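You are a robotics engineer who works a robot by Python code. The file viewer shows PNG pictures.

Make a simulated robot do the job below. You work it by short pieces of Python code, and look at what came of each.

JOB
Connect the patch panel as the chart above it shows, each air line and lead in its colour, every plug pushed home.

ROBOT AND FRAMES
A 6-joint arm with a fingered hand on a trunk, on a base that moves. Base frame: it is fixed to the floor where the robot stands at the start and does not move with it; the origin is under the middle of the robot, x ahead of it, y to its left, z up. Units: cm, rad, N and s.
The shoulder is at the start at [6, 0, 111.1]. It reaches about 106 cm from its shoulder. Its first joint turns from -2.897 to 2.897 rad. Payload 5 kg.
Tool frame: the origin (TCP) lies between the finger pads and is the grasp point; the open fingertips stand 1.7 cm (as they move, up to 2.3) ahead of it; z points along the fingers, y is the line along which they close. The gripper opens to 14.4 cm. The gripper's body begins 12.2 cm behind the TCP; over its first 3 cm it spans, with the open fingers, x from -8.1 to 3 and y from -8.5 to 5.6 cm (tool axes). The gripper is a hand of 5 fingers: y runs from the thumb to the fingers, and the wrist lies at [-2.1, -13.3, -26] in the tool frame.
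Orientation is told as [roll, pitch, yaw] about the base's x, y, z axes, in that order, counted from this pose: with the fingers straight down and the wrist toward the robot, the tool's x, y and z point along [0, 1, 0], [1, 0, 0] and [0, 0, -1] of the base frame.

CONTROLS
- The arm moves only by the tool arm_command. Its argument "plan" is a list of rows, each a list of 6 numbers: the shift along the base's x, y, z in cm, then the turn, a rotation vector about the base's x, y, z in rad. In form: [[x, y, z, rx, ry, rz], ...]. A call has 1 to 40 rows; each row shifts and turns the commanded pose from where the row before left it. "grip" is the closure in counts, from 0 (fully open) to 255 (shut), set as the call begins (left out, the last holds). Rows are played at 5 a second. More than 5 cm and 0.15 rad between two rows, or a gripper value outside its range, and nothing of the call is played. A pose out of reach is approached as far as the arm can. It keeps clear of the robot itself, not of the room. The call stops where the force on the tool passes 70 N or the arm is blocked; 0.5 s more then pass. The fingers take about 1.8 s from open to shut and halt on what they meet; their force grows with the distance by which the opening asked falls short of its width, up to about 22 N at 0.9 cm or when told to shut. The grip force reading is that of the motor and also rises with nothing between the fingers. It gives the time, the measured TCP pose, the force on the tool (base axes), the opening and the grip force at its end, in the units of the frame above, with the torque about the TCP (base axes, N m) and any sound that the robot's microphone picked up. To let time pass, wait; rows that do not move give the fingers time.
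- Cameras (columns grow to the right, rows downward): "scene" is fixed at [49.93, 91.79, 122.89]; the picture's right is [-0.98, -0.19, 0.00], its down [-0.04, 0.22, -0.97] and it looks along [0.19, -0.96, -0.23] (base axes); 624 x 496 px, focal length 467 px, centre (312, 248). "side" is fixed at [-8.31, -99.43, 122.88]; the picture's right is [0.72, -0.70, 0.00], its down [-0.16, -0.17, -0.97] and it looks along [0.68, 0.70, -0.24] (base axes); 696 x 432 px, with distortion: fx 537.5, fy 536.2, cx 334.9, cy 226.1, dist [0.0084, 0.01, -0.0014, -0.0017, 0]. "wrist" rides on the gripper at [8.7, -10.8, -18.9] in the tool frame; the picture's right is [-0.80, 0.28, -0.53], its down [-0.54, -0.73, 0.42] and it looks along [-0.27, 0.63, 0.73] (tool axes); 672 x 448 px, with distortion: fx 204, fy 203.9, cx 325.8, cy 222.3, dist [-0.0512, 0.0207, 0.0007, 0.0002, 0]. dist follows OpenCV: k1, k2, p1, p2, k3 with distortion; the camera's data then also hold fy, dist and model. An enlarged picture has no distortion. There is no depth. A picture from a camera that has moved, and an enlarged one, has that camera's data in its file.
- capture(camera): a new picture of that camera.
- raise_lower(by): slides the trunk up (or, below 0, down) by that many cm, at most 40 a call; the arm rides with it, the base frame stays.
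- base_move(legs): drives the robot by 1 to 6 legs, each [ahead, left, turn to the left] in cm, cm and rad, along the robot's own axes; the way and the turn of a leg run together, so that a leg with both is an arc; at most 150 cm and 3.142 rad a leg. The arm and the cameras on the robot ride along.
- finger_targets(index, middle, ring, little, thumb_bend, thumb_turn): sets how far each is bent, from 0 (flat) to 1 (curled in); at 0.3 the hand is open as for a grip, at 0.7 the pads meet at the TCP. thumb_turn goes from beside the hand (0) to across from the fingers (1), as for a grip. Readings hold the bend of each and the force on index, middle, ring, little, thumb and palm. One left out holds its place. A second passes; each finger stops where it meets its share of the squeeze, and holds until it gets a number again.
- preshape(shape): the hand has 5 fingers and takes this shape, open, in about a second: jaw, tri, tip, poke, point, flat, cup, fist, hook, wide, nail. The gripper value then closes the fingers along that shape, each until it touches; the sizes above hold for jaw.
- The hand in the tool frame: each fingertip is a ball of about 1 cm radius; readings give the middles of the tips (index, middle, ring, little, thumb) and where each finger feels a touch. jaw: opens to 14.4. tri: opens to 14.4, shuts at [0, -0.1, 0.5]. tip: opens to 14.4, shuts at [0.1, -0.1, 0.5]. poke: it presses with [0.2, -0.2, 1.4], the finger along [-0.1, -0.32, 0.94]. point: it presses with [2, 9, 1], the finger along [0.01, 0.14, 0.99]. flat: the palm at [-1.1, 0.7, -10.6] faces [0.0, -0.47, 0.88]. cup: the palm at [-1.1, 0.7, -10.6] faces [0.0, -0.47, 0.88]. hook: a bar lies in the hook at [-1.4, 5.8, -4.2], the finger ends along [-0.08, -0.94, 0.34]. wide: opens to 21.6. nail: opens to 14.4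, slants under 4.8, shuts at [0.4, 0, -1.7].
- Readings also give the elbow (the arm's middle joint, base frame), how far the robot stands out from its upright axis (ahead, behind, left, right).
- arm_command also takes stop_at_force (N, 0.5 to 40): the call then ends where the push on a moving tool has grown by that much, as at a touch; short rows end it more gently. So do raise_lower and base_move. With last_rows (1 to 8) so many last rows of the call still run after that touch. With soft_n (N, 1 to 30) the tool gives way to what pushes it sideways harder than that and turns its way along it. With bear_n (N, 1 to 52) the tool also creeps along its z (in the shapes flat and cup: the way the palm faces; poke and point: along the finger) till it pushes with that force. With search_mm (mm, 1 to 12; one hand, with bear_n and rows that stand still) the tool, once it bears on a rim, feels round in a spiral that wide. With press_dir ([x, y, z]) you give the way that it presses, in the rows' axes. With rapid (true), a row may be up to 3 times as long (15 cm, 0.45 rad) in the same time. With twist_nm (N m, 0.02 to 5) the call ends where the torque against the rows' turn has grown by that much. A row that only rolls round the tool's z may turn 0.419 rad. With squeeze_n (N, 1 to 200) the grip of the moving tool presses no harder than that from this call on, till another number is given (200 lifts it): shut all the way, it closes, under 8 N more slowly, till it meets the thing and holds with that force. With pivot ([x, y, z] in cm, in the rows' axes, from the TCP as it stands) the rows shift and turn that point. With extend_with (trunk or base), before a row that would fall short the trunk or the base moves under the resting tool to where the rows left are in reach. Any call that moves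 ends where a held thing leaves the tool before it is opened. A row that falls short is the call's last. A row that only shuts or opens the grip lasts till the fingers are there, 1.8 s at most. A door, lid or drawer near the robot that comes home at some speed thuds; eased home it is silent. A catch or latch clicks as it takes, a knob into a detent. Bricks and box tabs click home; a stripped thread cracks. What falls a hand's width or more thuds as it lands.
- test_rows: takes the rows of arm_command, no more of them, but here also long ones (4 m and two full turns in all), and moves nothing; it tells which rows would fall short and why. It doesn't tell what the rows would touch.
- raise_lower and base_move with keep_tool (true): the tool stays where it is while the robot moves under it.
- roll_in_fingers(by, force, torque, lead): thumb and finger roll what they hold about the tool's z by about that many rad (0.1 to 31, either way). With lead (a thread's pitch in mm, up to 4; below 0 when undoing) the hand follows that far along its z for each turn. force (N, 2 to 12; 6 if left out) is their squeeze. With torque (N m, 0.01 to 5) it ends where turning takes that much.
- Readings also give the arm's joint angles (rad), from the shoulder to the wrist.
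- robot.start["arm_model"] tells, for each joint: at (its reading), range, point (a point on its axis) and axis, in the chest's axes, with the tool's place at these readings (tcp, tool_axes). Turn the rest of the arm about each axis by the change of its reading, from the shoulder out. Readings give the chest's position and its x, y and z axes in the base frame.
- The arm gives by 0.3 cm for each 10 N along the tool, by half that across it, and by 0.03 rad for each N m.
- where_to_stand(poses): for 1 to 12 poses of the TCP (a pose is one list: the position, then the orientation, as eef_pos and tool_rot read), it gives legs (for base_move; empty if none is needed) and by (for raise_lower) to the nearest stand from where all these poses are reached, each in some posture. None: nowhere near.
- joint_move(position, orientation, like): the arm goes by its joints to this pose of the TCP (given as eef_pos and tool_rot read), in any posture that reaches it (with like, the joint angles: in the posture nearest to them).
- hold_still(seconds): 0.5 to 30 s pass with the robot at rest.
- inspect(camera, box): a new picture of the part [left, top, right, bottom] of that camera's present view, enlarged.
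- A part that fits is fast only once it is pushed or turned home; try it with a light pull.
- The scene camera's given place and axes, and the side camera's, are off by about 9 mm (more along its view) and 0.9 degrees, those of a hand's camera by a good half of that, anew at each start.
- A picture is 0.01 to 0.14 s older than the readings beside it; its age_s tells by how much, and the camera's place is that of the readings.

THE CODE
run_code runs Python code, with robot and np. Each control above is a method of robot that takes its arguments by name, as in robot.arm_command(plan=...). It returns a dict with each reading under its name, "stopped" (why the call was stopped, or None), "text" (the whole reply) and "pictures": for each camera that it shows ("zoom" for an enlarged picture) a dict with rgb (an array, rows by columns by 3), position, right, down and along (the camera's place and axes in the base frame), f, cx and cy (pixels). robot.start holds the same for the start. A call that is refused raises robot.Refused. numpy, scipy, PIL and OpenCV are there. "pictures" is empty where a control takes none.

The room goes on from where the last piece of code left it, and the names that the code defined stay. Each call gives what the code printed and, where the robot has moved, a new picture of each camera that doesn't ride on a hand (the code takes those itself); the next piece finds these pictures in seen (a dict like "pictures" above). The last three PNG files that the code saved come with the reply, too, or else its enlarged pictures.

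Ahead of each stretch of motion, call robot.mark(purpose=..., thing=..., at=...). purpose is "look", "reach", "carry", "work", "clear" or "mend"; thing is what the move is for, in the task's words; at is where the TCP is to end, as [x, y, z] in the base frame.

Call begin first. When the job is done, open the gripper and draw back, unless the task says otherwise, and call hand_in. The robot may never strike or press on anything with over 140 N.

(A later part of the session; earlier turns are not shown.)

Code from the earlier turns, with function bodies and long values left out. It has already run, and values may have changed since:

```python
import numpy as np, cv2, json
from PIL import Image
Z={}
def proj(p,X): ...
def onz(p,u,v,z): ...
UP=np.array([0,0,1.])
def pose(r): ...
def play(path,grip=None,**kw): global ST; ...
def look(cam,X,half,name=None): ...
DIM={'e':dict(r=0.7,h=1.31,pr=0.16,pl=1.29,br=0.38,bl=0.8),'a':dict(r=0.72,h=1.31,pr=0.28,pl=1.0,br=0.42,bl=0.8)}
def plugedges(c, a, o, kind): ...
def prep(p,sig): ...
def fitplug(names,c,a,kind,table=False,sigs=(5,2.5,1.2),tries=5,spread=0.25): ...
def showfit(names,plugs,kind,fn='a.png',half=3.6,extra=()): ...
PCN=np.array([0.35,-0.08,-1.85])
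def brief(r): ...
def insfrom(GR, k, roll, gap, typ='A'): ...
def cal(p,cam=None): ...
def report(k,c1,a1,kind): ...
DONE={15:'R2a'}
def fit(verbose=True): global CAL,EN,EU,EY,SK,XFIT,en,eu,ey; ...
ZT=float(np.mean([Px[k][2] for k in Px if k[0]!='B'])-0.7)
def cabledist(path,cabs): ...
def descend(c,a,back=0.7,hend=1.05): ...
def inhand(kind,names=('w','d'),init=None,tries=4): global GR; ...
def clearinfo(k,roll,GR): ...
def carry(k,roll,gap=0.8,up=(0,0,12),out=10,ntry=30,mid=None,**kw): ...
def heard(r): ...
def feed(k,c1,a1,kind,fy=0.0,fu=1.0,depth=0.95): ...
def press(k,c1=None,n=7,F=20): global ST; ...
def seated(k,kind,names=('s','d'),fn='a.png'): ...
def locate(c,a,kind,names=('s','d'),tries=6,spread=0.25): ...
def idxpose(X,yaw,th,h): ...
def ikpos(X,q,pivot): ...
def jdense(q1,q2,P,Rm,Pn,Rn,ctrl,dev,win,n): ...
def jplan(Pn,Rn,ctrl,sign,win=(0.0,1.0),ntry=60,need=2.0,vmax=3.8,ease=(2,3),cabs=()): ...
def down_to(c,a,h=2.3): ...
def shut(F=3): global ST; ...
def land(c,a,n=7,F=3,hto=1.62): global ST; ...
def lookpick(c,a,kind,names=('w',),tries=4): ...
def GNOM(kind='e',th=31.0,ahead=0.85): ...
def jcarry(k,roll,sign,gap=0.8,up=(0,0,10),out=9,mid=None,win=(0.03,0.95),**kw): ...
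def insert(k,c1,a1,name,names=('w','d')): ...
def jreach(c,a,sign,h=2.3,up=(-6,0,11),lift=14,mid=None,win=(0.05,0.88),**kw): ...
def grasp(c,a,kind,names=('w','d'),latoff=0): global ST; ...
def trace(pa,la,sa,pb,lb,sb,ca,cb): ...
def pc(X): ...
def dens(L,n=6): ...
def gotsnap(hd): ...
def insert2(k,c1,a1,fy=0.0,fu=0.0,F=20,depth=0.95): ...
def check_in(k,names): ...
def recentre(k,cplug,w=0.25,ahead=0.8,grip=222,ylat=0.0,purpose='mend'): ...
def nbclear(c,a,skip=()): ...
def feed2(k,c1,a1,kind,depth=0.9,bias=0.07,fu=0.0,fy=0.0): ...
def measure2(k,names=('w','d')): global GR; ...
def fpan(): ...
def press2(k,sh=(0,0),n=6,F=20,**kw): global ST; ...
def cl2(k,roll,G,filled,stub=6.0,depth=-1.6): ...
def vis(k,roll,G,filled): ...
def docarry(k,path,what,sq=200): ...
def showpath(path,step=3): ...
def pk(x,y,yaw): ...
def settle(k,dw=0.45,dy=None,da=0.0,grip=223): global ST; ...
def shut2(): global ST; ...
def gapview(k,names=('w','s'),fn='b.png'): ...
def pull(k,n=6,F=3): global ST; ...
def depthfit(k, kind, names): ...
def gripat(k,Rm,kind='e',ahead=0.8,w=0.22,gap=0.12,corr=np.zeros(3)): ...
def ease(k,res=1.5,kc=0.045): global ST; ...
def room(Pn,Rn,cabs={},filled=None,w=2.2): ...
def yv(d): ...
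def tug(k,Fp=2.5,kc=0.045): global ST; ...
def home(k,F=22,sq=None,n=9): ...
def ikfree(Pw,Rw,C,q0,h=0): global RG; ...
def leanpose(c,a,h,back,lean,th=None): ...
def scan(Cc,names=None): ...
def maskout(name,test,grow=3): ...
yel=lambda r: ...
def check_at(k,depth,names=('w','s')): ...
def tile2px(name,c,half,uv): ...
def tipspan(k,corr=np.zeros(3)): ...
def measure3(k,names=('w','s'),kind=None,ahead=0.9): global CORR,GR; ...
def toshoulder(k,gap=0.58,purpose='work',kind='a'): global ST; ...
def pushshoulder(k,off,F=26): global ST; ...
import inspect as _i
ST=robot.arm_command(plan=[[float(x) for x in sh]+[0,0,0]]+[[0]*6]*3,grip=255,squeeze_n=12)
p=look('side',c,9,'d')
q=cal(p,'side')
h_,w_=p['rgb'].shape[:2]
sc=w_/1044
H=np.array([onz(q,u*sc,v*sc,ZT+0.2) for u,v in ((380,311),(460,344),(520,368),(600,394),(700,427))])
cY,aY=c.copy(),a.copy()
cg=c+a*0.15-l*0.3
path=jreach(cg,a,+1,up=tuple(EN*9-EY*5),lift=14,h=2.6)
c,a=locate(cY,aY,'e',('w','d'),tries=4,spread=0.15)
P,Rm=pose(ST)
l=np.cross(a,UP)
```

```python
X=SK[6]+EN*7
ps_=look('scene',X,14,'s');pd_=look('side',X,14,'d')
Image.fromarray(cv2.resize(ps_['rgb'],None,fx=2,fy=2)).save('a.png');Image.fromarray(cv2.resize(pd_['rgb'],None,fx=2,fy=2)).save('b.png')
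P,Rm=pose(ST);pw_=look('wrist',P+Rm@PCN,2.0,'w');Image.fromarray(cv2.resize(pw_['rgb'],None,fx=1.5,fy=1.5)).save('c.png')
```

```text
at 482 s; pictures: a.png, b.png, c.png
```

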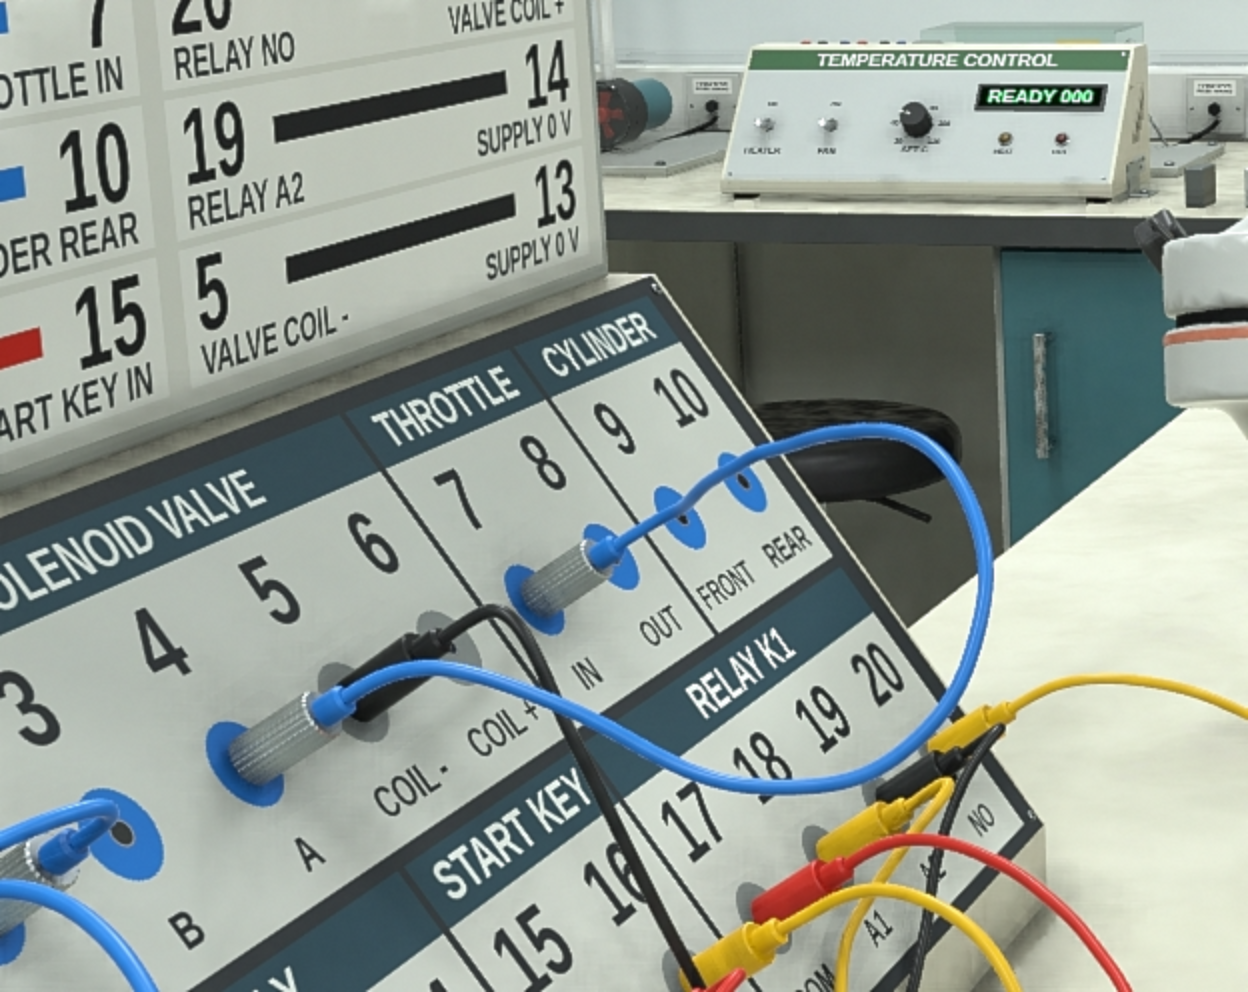

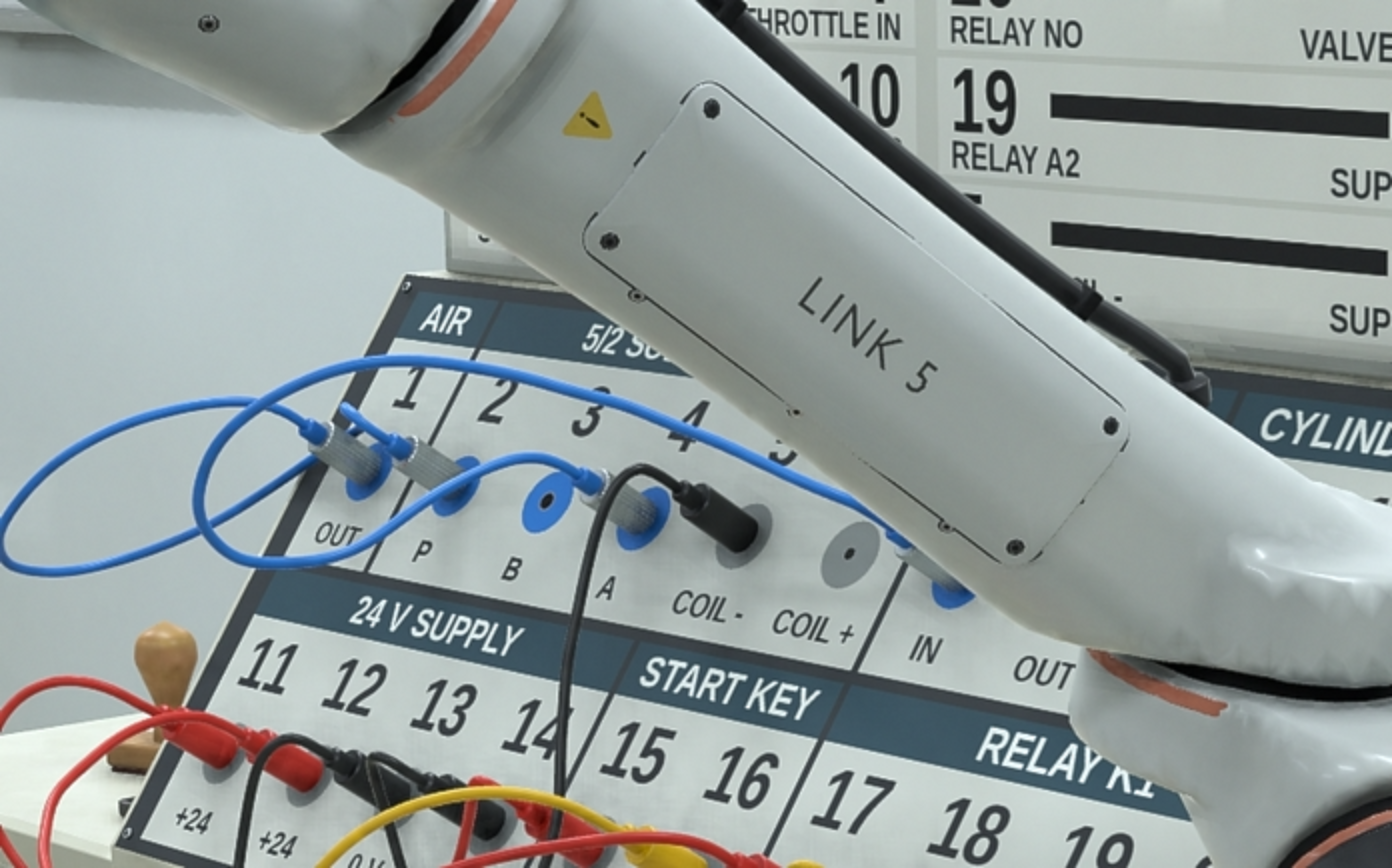

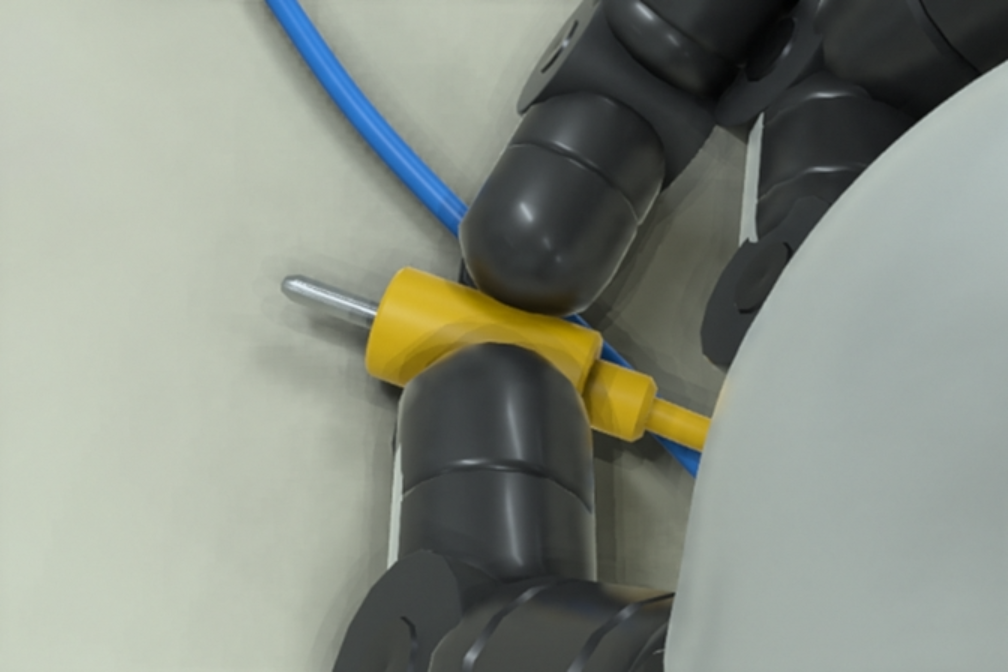

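```python
la=[(345,695),(420,665),(500,680),(600,728),(700,773),(780,788),(870,772),(940,715),(980,620),(985,560),(960,480),(900,432),(830,432),(760,453),(700,490)]
lb=[(580,470),(545,458),(500,465),(440,492),(380,535),(330,557),(270,562),(220,545),(198,505),(210,450),(255,405),(320,372),(400,358),(480,368),(560,388),(650,415),(750,457),(850,500),(895,535)]
C47=trace(ps_,la,2,pd_,lb,2,'scene','side')
C47=np.vstack([SK[4]+EN*3.4,C47[1:],SK[7]+EN*3.4])
for x in C47: d=x-SK[6];print(x.round(1),np.round([d@EY,d@EU,d@EN],1))
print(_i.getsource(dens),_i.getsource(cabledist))
GR=GNOM('e',th=31,ahead=0.62)
for roll in (-130,-115,-100,-85,-70,-55,-40,-20,0):
    cl2(6,roll,GR,list(DONE))
    Pi,Ri=insfrom(GR,6,roll,-1.3);print('     ',room(Pi,Ri,{'47':dens(C47)},w=1.2))
```

```text
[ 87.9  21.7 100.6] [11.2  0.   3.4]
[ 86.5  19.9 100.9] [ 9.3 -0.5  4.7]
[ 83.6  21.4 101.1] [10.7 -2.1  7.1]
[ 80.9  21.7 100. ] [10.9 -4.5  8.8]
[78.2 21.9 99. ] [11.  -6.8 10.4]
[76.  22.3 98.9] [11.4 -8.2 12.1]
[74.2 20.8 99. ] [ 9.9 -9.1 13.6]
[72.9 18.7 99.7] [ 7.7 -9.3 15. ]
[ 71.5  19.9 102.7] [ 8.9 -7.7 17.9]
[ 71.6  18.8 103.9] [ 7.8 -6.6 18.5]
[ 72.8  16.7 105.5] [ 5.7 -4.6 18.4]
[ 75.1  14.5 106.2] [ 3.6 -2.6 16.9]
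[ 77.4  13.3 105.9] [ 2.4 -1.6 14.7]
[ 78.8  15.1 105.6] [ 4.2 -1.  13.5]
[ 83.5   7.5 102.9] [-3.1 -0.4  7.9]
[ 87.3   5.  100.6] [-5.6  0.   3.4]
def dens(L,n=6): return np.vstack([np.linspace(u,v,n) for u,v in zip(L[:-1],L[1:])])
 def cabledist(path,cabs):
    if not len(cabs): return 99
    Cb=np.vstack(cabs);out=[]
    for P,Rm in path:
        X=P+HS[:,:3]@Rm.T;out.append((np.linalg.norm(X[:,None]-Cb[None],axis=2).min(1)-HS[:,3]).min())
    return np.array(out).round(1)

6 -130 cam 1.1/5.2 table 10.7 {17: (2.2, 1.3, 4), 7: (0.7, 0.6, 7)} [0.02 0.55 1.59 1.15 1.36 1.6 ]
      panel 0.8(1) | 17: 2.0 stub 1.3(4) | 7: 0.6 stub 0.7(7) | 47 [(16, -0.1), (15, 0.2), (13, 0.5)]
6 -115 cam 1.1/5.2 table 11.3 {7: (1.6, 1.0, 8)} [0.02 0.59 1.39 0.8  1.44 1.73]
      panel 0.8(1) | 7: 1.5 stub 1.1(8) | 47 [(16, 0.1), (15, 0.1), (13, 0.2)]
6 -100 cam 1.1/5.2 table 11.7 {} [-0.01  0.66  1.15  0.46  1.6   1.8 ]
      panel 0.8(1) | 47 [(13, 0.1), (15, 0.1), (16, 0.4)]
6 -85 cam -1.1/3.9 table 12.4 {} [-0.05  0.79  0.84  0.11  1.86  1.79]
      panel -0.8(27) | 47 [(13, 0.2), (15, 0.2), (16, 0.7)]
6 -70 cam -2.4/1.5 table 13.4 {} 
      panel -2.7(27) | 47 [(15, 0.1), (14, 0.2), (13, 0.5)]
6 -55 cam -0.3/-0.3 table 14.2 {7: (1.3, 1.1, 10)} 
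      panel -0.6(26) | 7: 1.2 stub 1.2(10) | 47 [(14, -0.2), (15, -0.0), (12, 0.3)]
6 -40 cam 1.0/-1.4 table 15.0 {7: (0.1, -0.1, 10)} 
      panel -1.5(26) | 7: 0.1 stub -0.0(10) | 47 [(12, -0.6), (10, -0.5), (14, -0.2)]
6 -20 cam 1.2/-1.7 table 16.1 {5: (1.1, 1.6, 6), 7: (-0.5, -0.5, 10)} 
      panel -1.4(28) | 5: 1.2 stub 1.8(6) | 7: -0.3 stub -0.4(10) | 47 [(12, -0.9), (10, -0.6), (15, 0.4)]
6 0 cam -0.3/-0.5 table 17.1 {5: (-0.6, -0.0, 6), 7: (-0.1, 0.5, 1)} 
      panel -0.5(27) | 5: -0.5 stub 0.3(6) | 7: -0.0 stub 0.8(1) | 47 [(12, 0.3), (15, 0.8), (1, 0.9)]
at 482 s; pictures: none, as the robot has not moved
```

```python
path=jcarry(6,-102,+1,gap=0.85,up=(0,0,14),out=11,mid=[(72,-14,108)])
showpath(path,2)
P,Rm=pose(ST)
pp=[(P+[0,0,0.15],Rm),(P+[0,0,0.6],Rm),(P+[0,0,1.4],Rm),(P+[0,0,2.2],Rm)]
robot.mark(purpose='carry',thing='yellow lead plug to socket 6',at=[float(x) for x in path[-1][0]])
play(pp,grip=255,squeeze_n=14);brief(ST)
P,Rm=pose(ST);X=P+Rm@PCN
T=[look('wrist',X,4,'w'),look('side',X,8,'d'),look('scene',X,8,'s')]
Image.fromarray(np.hstack([cv2.resize(p['rgb'],(int(p['rgb'].shape[1]*400/p['rgb'].shape[0]),400)) for p in T])).save('a.png')
```

```text
jplan cost 22.4 dev [-0.24  0.37 -0.17] rows 21 clear [0.5 2.9 2.7] from [ 0.22  0.56  1.66 -1.31  1.4   2.51] to [-0.    0.58  1.26  0.51  1.57  1.79] | every row is in reach
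[ 71.5 -44.4  84.9] z [ 0.35 -0.41 -0.84] a [ 0.65 -0.76  0.04] [ 2.  12.3 11.9]
[ 71.6 -41.3  90.8] z [ 0.38 -0.38 -0.84] a [ 0.61 -0.79  0.02] [ 7.7 15.6 16.4]
[ 71.9 -35.6  95.6] z [ 0.41 -0.27 -0.87] a [ 0.59 -0.8  -0.06] [11.9 17.2 19.6]
[ 72.5 -29.2  99.1] z [ 0.45 -0.12 -0.89] a [ 0.61 -0.78 -0.17] [14.9 14.7 16.1]
[ 73.2 -22.6 101.7] z [ 0.48  0.07 -0.87] a [ 0.65 -0.7  -0.29] [17.  13.  13.8]
[ 74.3 -15.7 103.7] z [ 0.51  0.28 -0.81] a [ 0.7  -0.59 -0.4 ] [18.5 13.4 12. ]
[ 75.7  -8.8 105.1] z [ 0.51  0.49 -0.7 ] a [ 0.76 -0.43 -0.48] [19.3 13.8 10.9]
[ 77.6  -1.9 105.8] z [ 0.51  0.67 -0.54] a [ 0.81 -0.27 -0.53] [19.3 13.  10.3]
[ 80.3   4.5 105.4] z [ 0.51  0.79 -0.34] a [ 0.82 -0.12 -0.55] [17.9 10.2  6. ]
[ 84.4   9.3 102.9] z [ 0.55  0.82 -0.17] a [ 0.82 -0.03 -0.57] [15.1  6.1  3.4]
[ 86.8   9.9 100.9] z [ 0.55  0.82 -0.15] a [ 0.82 -0.02 -0.58] [13.   2.9  2.7]
t 483.2 stopped None pos [ 71.89 -45.08  83.95] err [0.03 0.05 0.1 ] rot err [ 0.001 -0.002  0.   ] F [0.7, 0.0, 0.7] w 0.7 ff [4.8, 0.0, 0.1, 0.0, 5.3, 0.0] q [ 0.22  0.52  1.65 -1.31  1.44  2.46] chest z 96.13
{'t': 483.2, 'stopped': None, 'eef_pos': [71.89, -45.08, 83.95], 'force': [0.7, 0.0, 0.7], 'mean force': None, 'width': 0.7, 'grip_force': 6.6, 'finger forces': [4.8, 0.0, 0.1, 0.0, 5.3, 0.0], 'touch': [[0.26, 0.55, -1.09], None, None, None, [0.15, -0.68, -1.21]]} tips [0.49, 1.3, -1.54] [0.29, -1.46, -1.8] []
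at 483 s; pictures: scene, side, a.png
```

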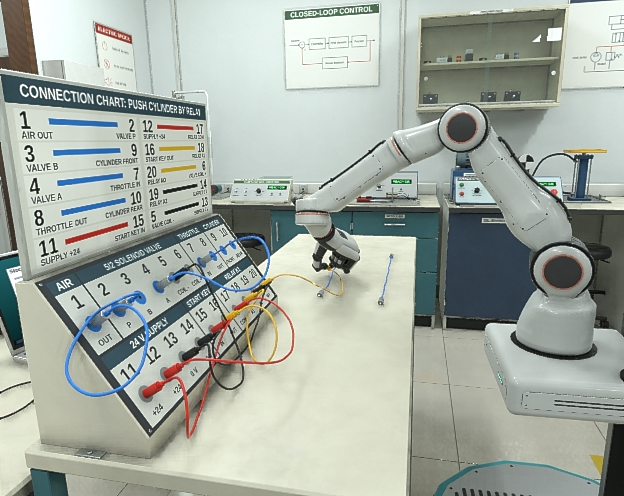

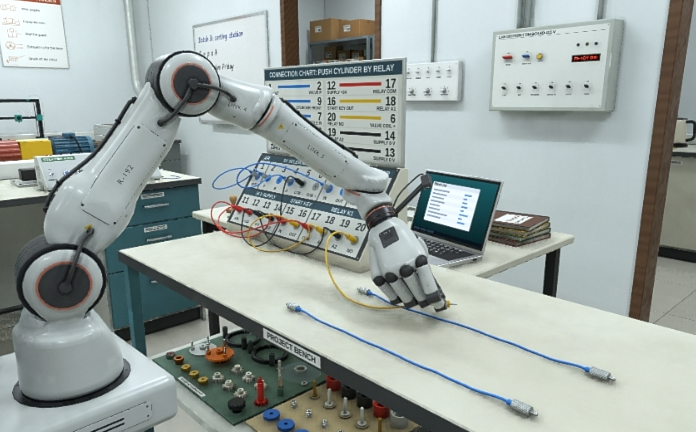

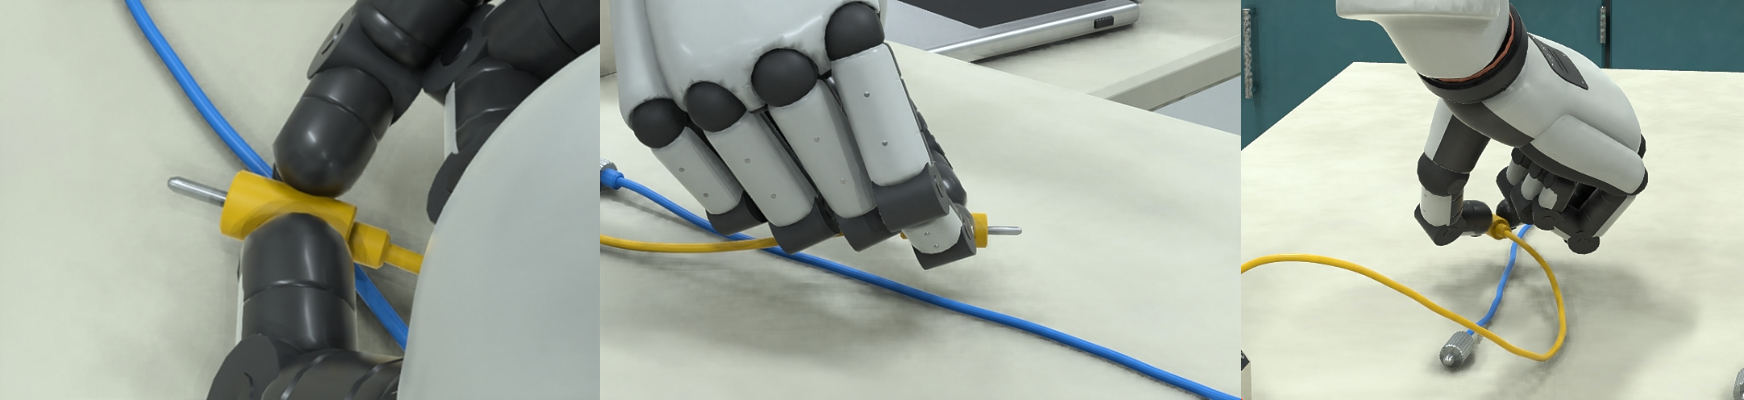

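```python
P,Rm=pose(ST);rest=[p for p in path if p[0][2]>P[2]+1.2]
print(len(rest),rest[0][0]-P)
play(rest);brief(ST);c1,a1=measure3(6,ahead=0.62)
```

```text
20 [0.073 1.077 2.065]
t 487.6 stopped None pos [ 87.49  11.83 100.4 ] err [-0.1   0.2  -0.36] rot err [-0.002 -0.001  0.006] F [-0.5, -0.1, 0.1] w 0.53 ff [8.2, 0.1, 0.0, 0.0, 7.9, 0.0] q [-0.    0.58  1.26  0.51  1.57  1.79] chest z 96.07
{'t': 487.6, 'stopped': None, 'eef_pos': [87.49, 11.83, 100.4], 'force': [-0.5, -0.1, 0.1], 'mean force': None, 'width': 0.53, 'grip_force': 6.4, 'finger forces': [8.2, 0.1, 0.0, 0.0, 7.9, 0.0], 'touch': [[0.31, 0.59, -1.02], None, None, None, [0.2, -0.67, -0.94]]} tips [0.51, 1.18, -1.59] [0.29, -1.46, -1.8] []
wrist rings [2, 5, 6, 5, 6, 7, 8, 13, 15, 16, 17] corr [0.176 0.058 0.198 0.    0.004 0.001] res 0.022991344322374374
tip (y,u,n) [ 0.58 -0.06  0.62] axis err deg (y,u) [3. 2.] tool c [ 0.477 -0.229 -0.653] a [ 0.827 -0.043  0.56 ]
scores [66, 65, 65, 65, 64, 63] spread [0.   0.03 0.03 0.03 0.03 0.03]
at 490 s; pictures: scene, side, a.png
```

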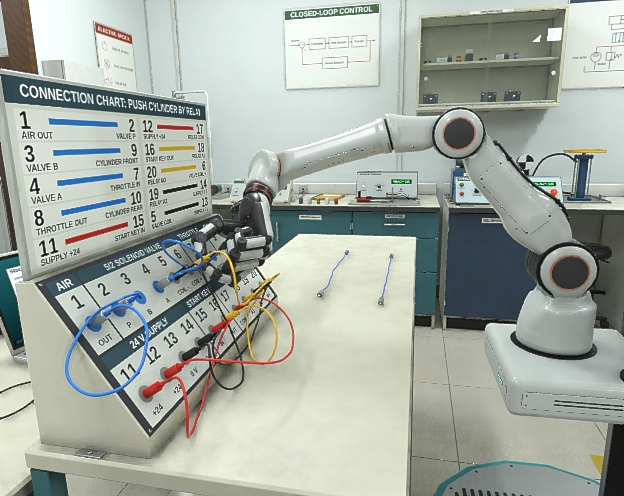

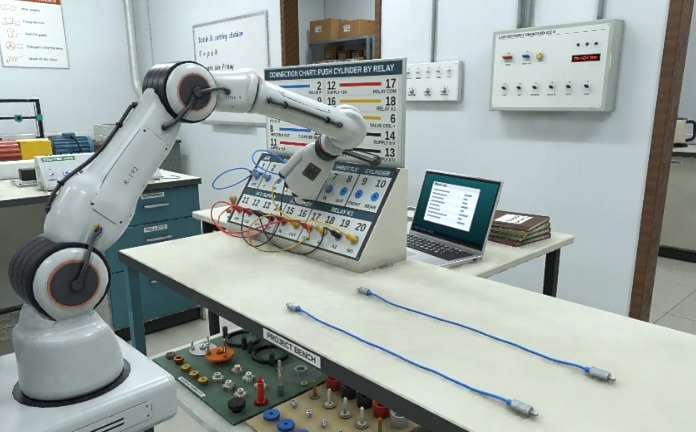

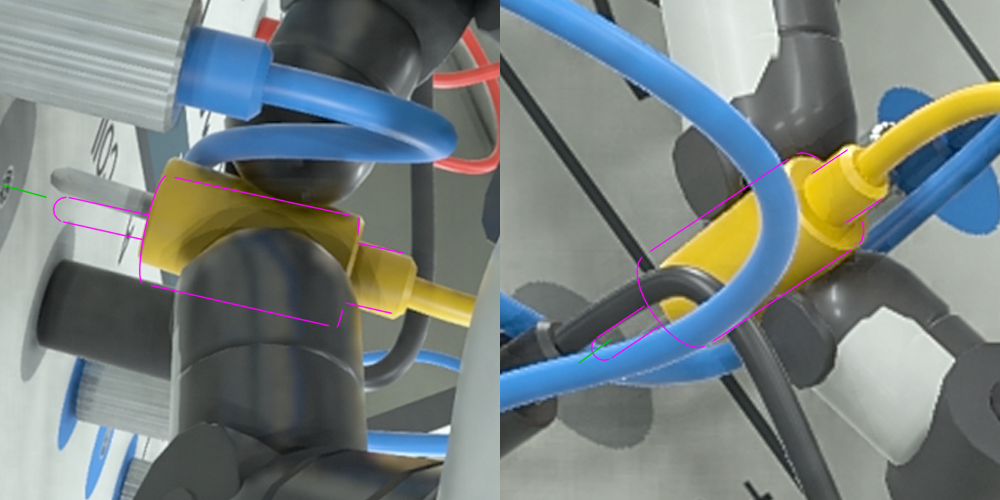

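```python
X=SK[6]+EN*3
T=[look('wrist',X,7,'w_c'),look('scene',X+EY*3,8,'s_c')]
Image.fromarray(cv2.resize(T[0]['rgb'],None,fx=1.7,fy=1.7)).save('a.png');Image.fromarray(cv2.resize(T[1]['rgb'],None,fx=1.7,fy=1.7)).save('b.png')
p=look('side',X,12,'d');Image.fromarray(cv2.resize(p['rgb'],None,fx=1.5,fy=1.5)).save('c.png')
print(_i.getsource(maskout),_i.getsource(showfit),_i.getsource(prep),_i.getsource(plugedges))
```

```text
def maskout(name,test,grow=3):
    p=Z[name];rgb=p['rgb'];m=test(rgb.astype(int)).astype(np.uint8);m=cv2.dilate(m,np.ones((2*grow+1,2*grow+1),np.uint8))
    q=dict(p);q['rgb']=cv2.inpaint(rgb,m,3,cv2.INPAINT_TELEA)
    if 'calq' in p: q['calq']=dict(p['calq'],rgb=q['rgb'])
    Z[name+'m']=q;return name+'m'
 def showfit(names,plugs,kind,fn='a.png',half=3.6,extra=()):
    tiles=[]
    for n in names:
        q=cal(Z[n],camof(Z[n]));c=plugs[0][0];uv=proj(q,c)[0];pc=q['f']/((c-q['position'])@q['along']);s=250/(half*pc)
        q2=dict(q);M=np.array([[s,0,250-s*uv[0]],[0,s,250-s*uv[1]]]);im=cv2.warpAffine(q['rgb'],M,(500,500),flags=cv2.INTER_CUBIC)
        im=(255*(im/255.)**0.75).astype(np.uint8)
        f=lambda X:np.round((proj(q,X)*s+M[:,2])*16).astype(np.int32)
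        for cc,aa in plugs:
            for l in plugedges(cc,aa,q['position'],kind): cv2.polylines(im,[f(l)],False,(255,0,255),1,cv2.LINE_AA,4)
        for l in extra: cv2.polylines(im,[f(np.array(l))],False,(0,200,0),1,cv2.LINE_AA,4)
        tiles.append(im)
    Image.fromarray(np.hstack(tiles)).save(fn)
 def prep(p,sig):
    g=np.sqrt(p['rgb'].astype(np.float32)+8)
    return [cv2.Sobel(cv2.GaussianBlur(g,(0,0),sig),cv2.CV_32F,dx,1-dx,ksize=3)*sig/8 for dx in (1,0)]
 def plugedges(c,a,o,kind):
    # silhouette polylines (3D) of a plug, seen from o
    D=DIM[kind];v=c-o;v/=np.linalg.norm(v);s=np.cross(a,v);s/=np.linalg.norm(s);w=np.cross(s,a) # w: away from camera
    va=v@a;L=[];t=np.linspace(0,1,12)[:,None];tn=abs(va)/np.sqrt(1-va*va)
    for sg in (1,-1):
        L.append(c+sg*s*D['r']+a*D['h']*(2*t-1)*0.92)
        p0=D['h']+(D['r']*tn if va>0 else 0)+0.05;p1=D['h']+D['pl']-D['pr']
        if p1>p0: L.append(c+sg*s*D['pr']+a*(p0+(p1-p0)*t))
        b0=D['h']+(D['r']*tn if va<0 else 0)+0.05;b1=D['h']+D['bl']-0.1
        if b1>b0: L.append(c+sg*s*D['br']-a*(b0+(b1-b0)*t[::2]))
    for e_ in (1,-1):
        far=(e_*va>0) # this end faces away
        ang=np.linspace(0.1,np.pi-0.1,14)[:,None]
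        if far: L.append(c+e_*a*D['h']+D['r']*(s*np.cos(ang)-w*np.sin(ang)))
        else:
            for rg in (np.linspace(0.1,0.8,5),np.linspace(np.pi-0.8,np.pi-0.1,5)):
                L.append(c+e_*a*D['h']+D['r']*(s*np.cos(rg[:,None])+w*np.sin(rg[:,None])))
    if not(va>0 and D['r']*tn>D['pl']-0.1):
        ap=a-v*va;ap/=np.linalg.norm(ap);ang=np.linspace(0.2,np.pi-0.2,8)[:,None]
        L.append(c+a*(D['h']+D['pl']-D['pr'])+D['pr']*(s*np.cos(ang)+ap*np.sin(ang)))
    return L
at 490 s; pictures: a.png, b.png, c.png
```

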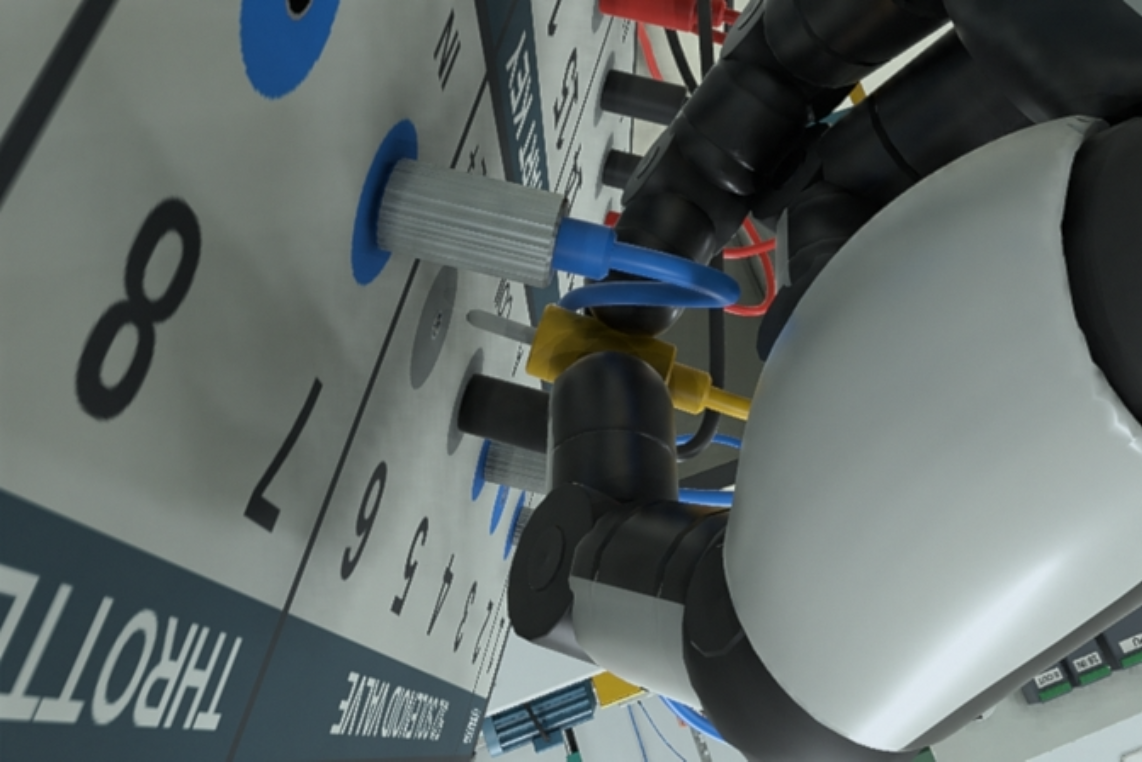

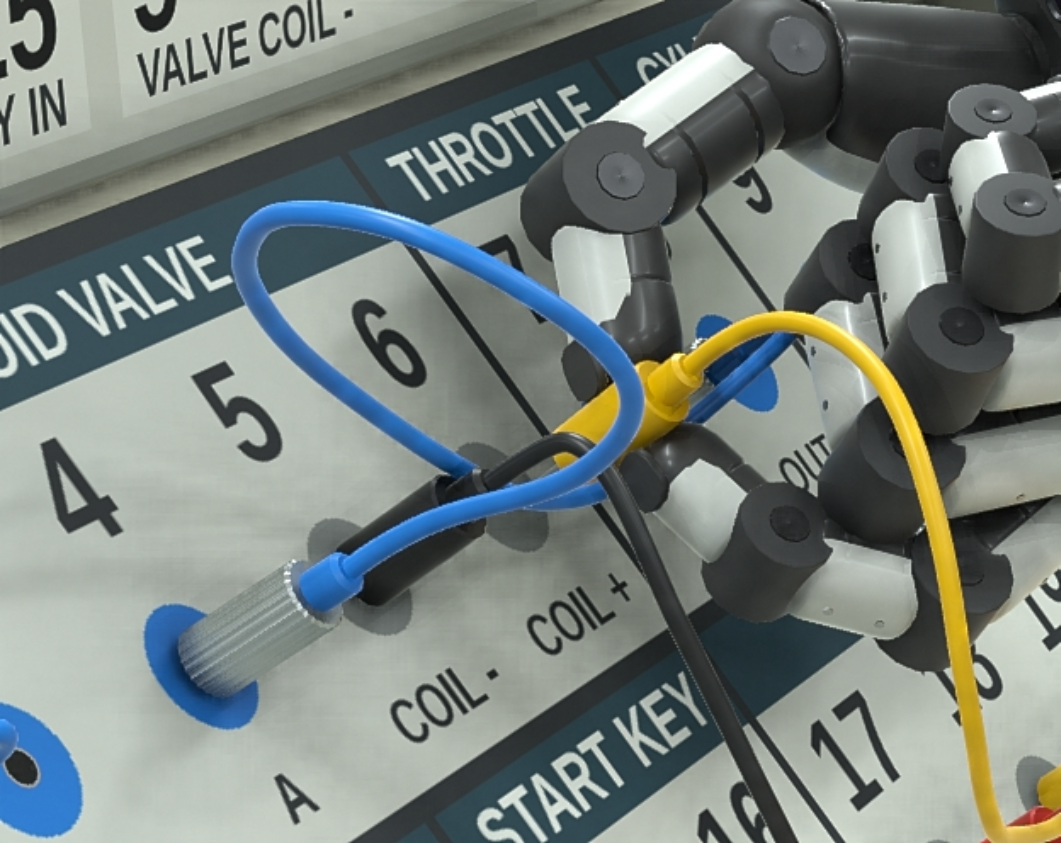

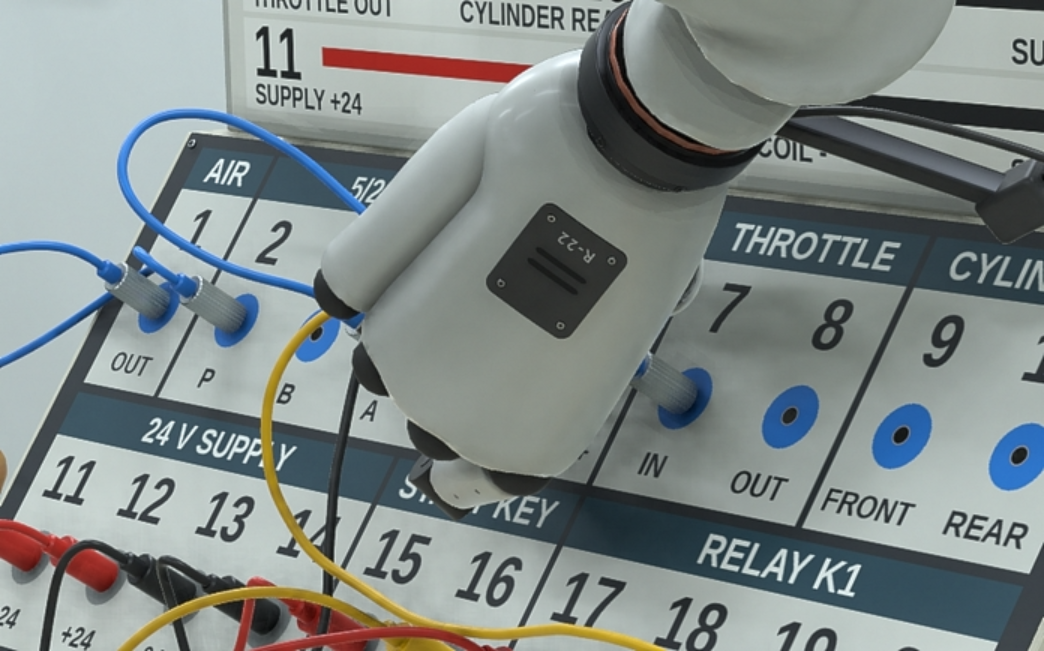

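```python
isblue=lambda r:(r[...,2]>r[...,0]+35)&(r[...,2]>r[...,1]+15)
nw=maskout('w',isblue,2);ns=maskout('s',isblue,2)
P,Rm=pose(ST);res=[]
for i,(du,ua) in enumerate(((-0.1,-5),(-0.15,-8),(-0.05,-3),(-0.2,-5))):
    a0=a1+EU*np.radians(ua);a0/=np.linalg.norm(a0)
    for dy in (0,-0.25):
        cc,aa,s=fitplug([nw,ns],c1+EU*du+EY*dy,a0-EY*0.05,'e',tries=1,sigs=(2.0,1.2));res.append((s,cc,aa));print(round(s,1),end=' ');report(6,cc,aa,'e')
res.sort(key=lambda r:-r[0]);_,c2,a2=res[0]
showfit(['w','s'],[(c2,a2)],'e',extra=[[SK[6],SK[6]+EN*0.6]],half=3.0)
Image.open('a.png').resize((1600,800),Image.LANCZOS).save('a.png')
```

```text
70.0 tip (y,u,n) [ 0.33 -0.39  0.63] axis err deg (y,u) [ 0.1 -3. ] tool c [ 0.54 -0.16 -0.77] a [0.864 0.031 0.503]
71.0 tip (y,u,n) [ 0.15 -0.33  0.6 ] axis err deg (y,u) [-2.6 -1.9] tool c [ 0.584 -0.181 -0.8  ] a [0.885 0.004 0.466]
70.0 tip (y,u,n) [ 0.3  -0.38  0.62] axis err deg (y,u) [-0.4 -2.8] tool c [ 0.55  -0.163 -0.775] a [0.867 0.027 0.497]
55.3 tip (y,u,n) [ 0.06 -0.56  0.62] axis err deg (y,u) [-3.5 -5.3] tool c [ 0.617 -0.123 -0.86 ] a [0.896 0.058 0.44 ]
62.2 tip (y,u,n) [ 0.53 -0.08  0.61] axis err deg (y,u) [2.6 1.8] tool c [ 0.499 -0.234 -0.676] a [ 0.831 -0.04   0.555]
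71.4 tip (y,u,n) [ 0.05 -0.31  0.59] axis err deg (y,u) [-4.1 -1.6] tool c [ 0.614 -0.199 -0.818] a [ 0.895 -0.007  0.445]
69.9 tip (y,u,n) [ 0.36 -0.4   0.62] axis err deg (y,u) [ 0.7 -3. ] tool c [ 0.542 -0.154 -0.762] a [0.858 0.034 0.512]
71.3 tip (y,u,n) [ 0.04 -0.3   0.59] axis err deg (y,u) [-4.5 -1.5] tool c [ 0.612 -0.197 -0.815] a [ 0.898 -0.01   0.44 ]
at 490 s; pictures: a.png
```

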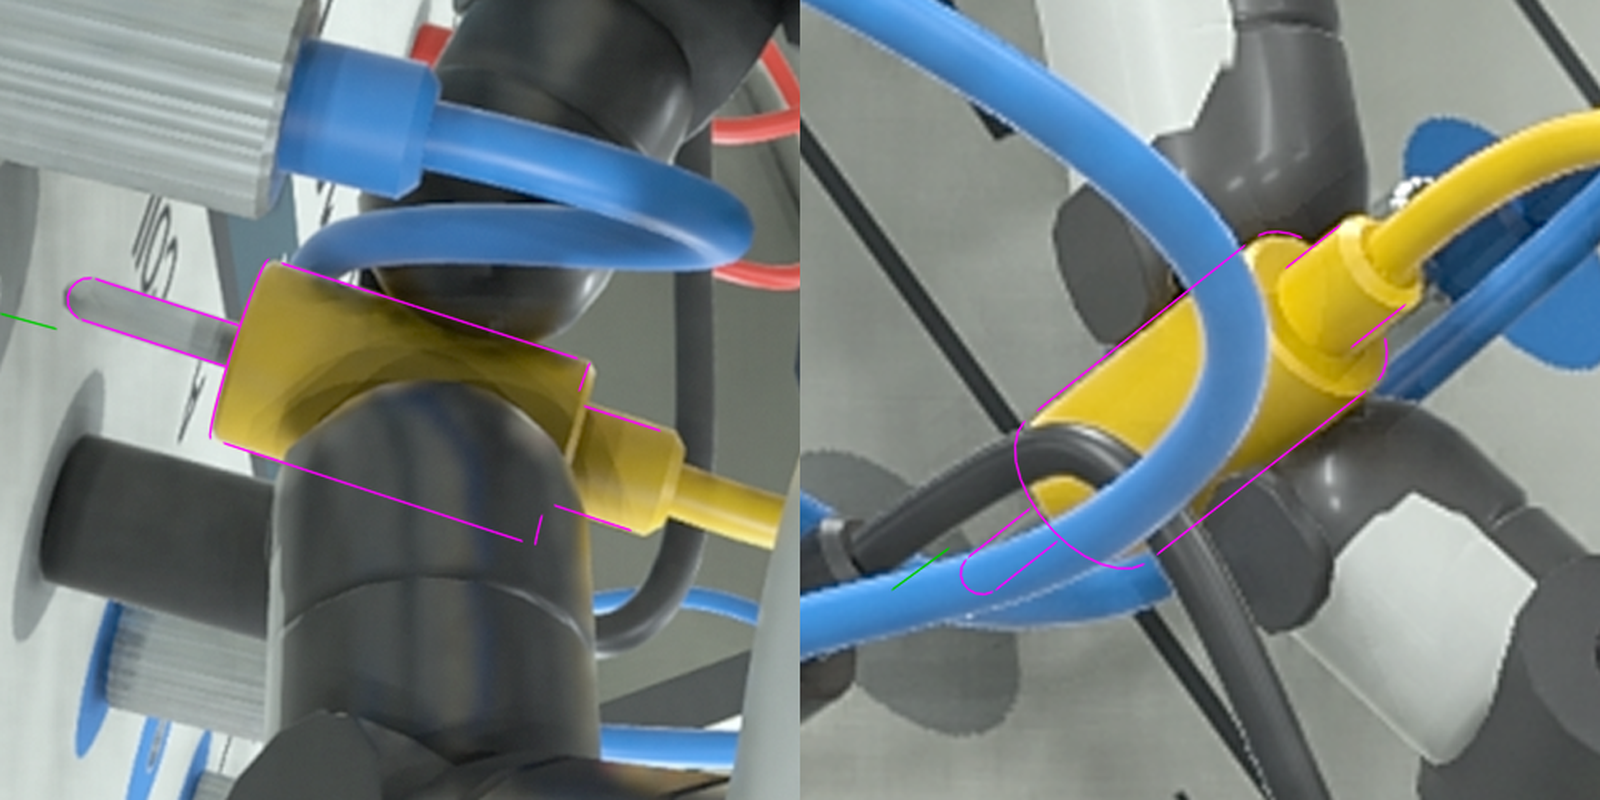

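```python
def silh(q,c,a,kind,shape,ss=2):
    D=DIM[kind];e1=np.cross(a,UP);e1/=np.linalg.norm(e1);e2=np.cross(e1,a);an=np.linspace(0,2*np.pi,48,endpoint=False)[:,None];ci=e1*np.cos(an)+e2*np.sin(an)
    m=np.zeros((shape[0]*ss,shape[1]*ss),np.uint8)
    for rings in ([(D['h'],D['r']-0.04),(D['h']-0.04,D['r']),(-D['h']+0.04,D['r']),(-D['h'],D['r']-0.04)],[(-D['h'],D['br']),(-D['h']-D['bl']+0.08,D['br']),(-D['h']-D['bl'],D['br']-0.08)]):
        X=np.vstack([c+a*s+ci*r for s,r in rings]);uv=(proj(q,X)+0.5)*ss-0.5
        cv2.fillConvexPoly(m,cv2.convexHull(np.round(uv*16).astype(np.int32)),255,cv2.LINE_8,4)
    return cv2.resize(m,(shape[1],shape[0]),interpolation=cv2.INTER_AREA)/255.
qs_=cal(Z['s'],'scene');r=qs_['rgb'].astype(float)
yel=np.clip(((r[...,0]+r[...,1])/2-r[...,2]-25)/60,0,1)
Image.fromarray(np.hstack([qs_['rgb'],np.dstack([yel*255]*3).astype(np.uint8)])).resize((qs_['rgb'].shape[1]*3,int(qs_['rgb'].shape[0]*1.5))).save('b.png')
qw_=cal(Z['w'],'wrist')
# slide the front and rear of the plug along the wrist rays and draw the scene outlines
def slide(X,dy):
    v=X-qw_['position'];return X+v/(v@EY)*dy
tiles=[]
for df,dr in ((-0.2,0),(0,0),(0.2,0),(-0.2,-0.15),(0,-0.15),(0.2,-0.15)):
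    F_=slide(c2+a2*1.27,df);R_=slide(c2-a2*1.27,dr);cc=(F_+R_)/2;aa=(F_-R_)/np.linalg.norm(F_-R_)
    showfit(['s'],[(cc,aa)],'e',half=2.2,fn='t.png');tiles.append(np.array(Image.open('t.png')));report(6,cc,aa,'e')
Image.fromarray(np.vstack([np.hstack(tiles[:3]),np.hstack(tiles[3:])])).save('a.png')
```

```text
tip (y,u,n) [-0.26 -0.22  0.63] axis err deg (y,u) [-8.6 -0.3] tool c [ 0.647 -0.249 -0.904] a [ 0.925 -0.046  0.378]
tip (y,u,n) [ 0.05 -0.31  0.59] axis err deg (y,u) [-4.1 -1.6] tool c [ 0.614 -0.199 -0.818] a [ 0.895 -0.007  0.445]
tip (y,u,n) [ 0.36 -0.4   0.57] axis err deg (y,u) [ 0.4 -2.9] tool c [ 0.58  -0.149 -0.732] a [0.861 0.032 0.508]
tip (y,u,n) [-0.18 -0.24  0.61] axis err deg (y,u) [-5.3 -1.3] tool c [ 0.68  -0.286 -0.965] a [ 0.904 -0.017  0.428]
tip (y,u,n) [ 0.13 -0.33  0.59] axis err deg (y,u) [-0.7 -2.6] tool c [ 0.647 -0.236 -0.878] a [0.87  0.022 0.493]
tip (y,u,n) [ 0.44 -0.42  0.58] axis err deg (y,u) [ 3.7 -3.9] tool c [ 0.613 -0.186 -0.792] a [0.831 0.061 0.553]
at 490 s; pictures: b.png, t.png, a.png
```

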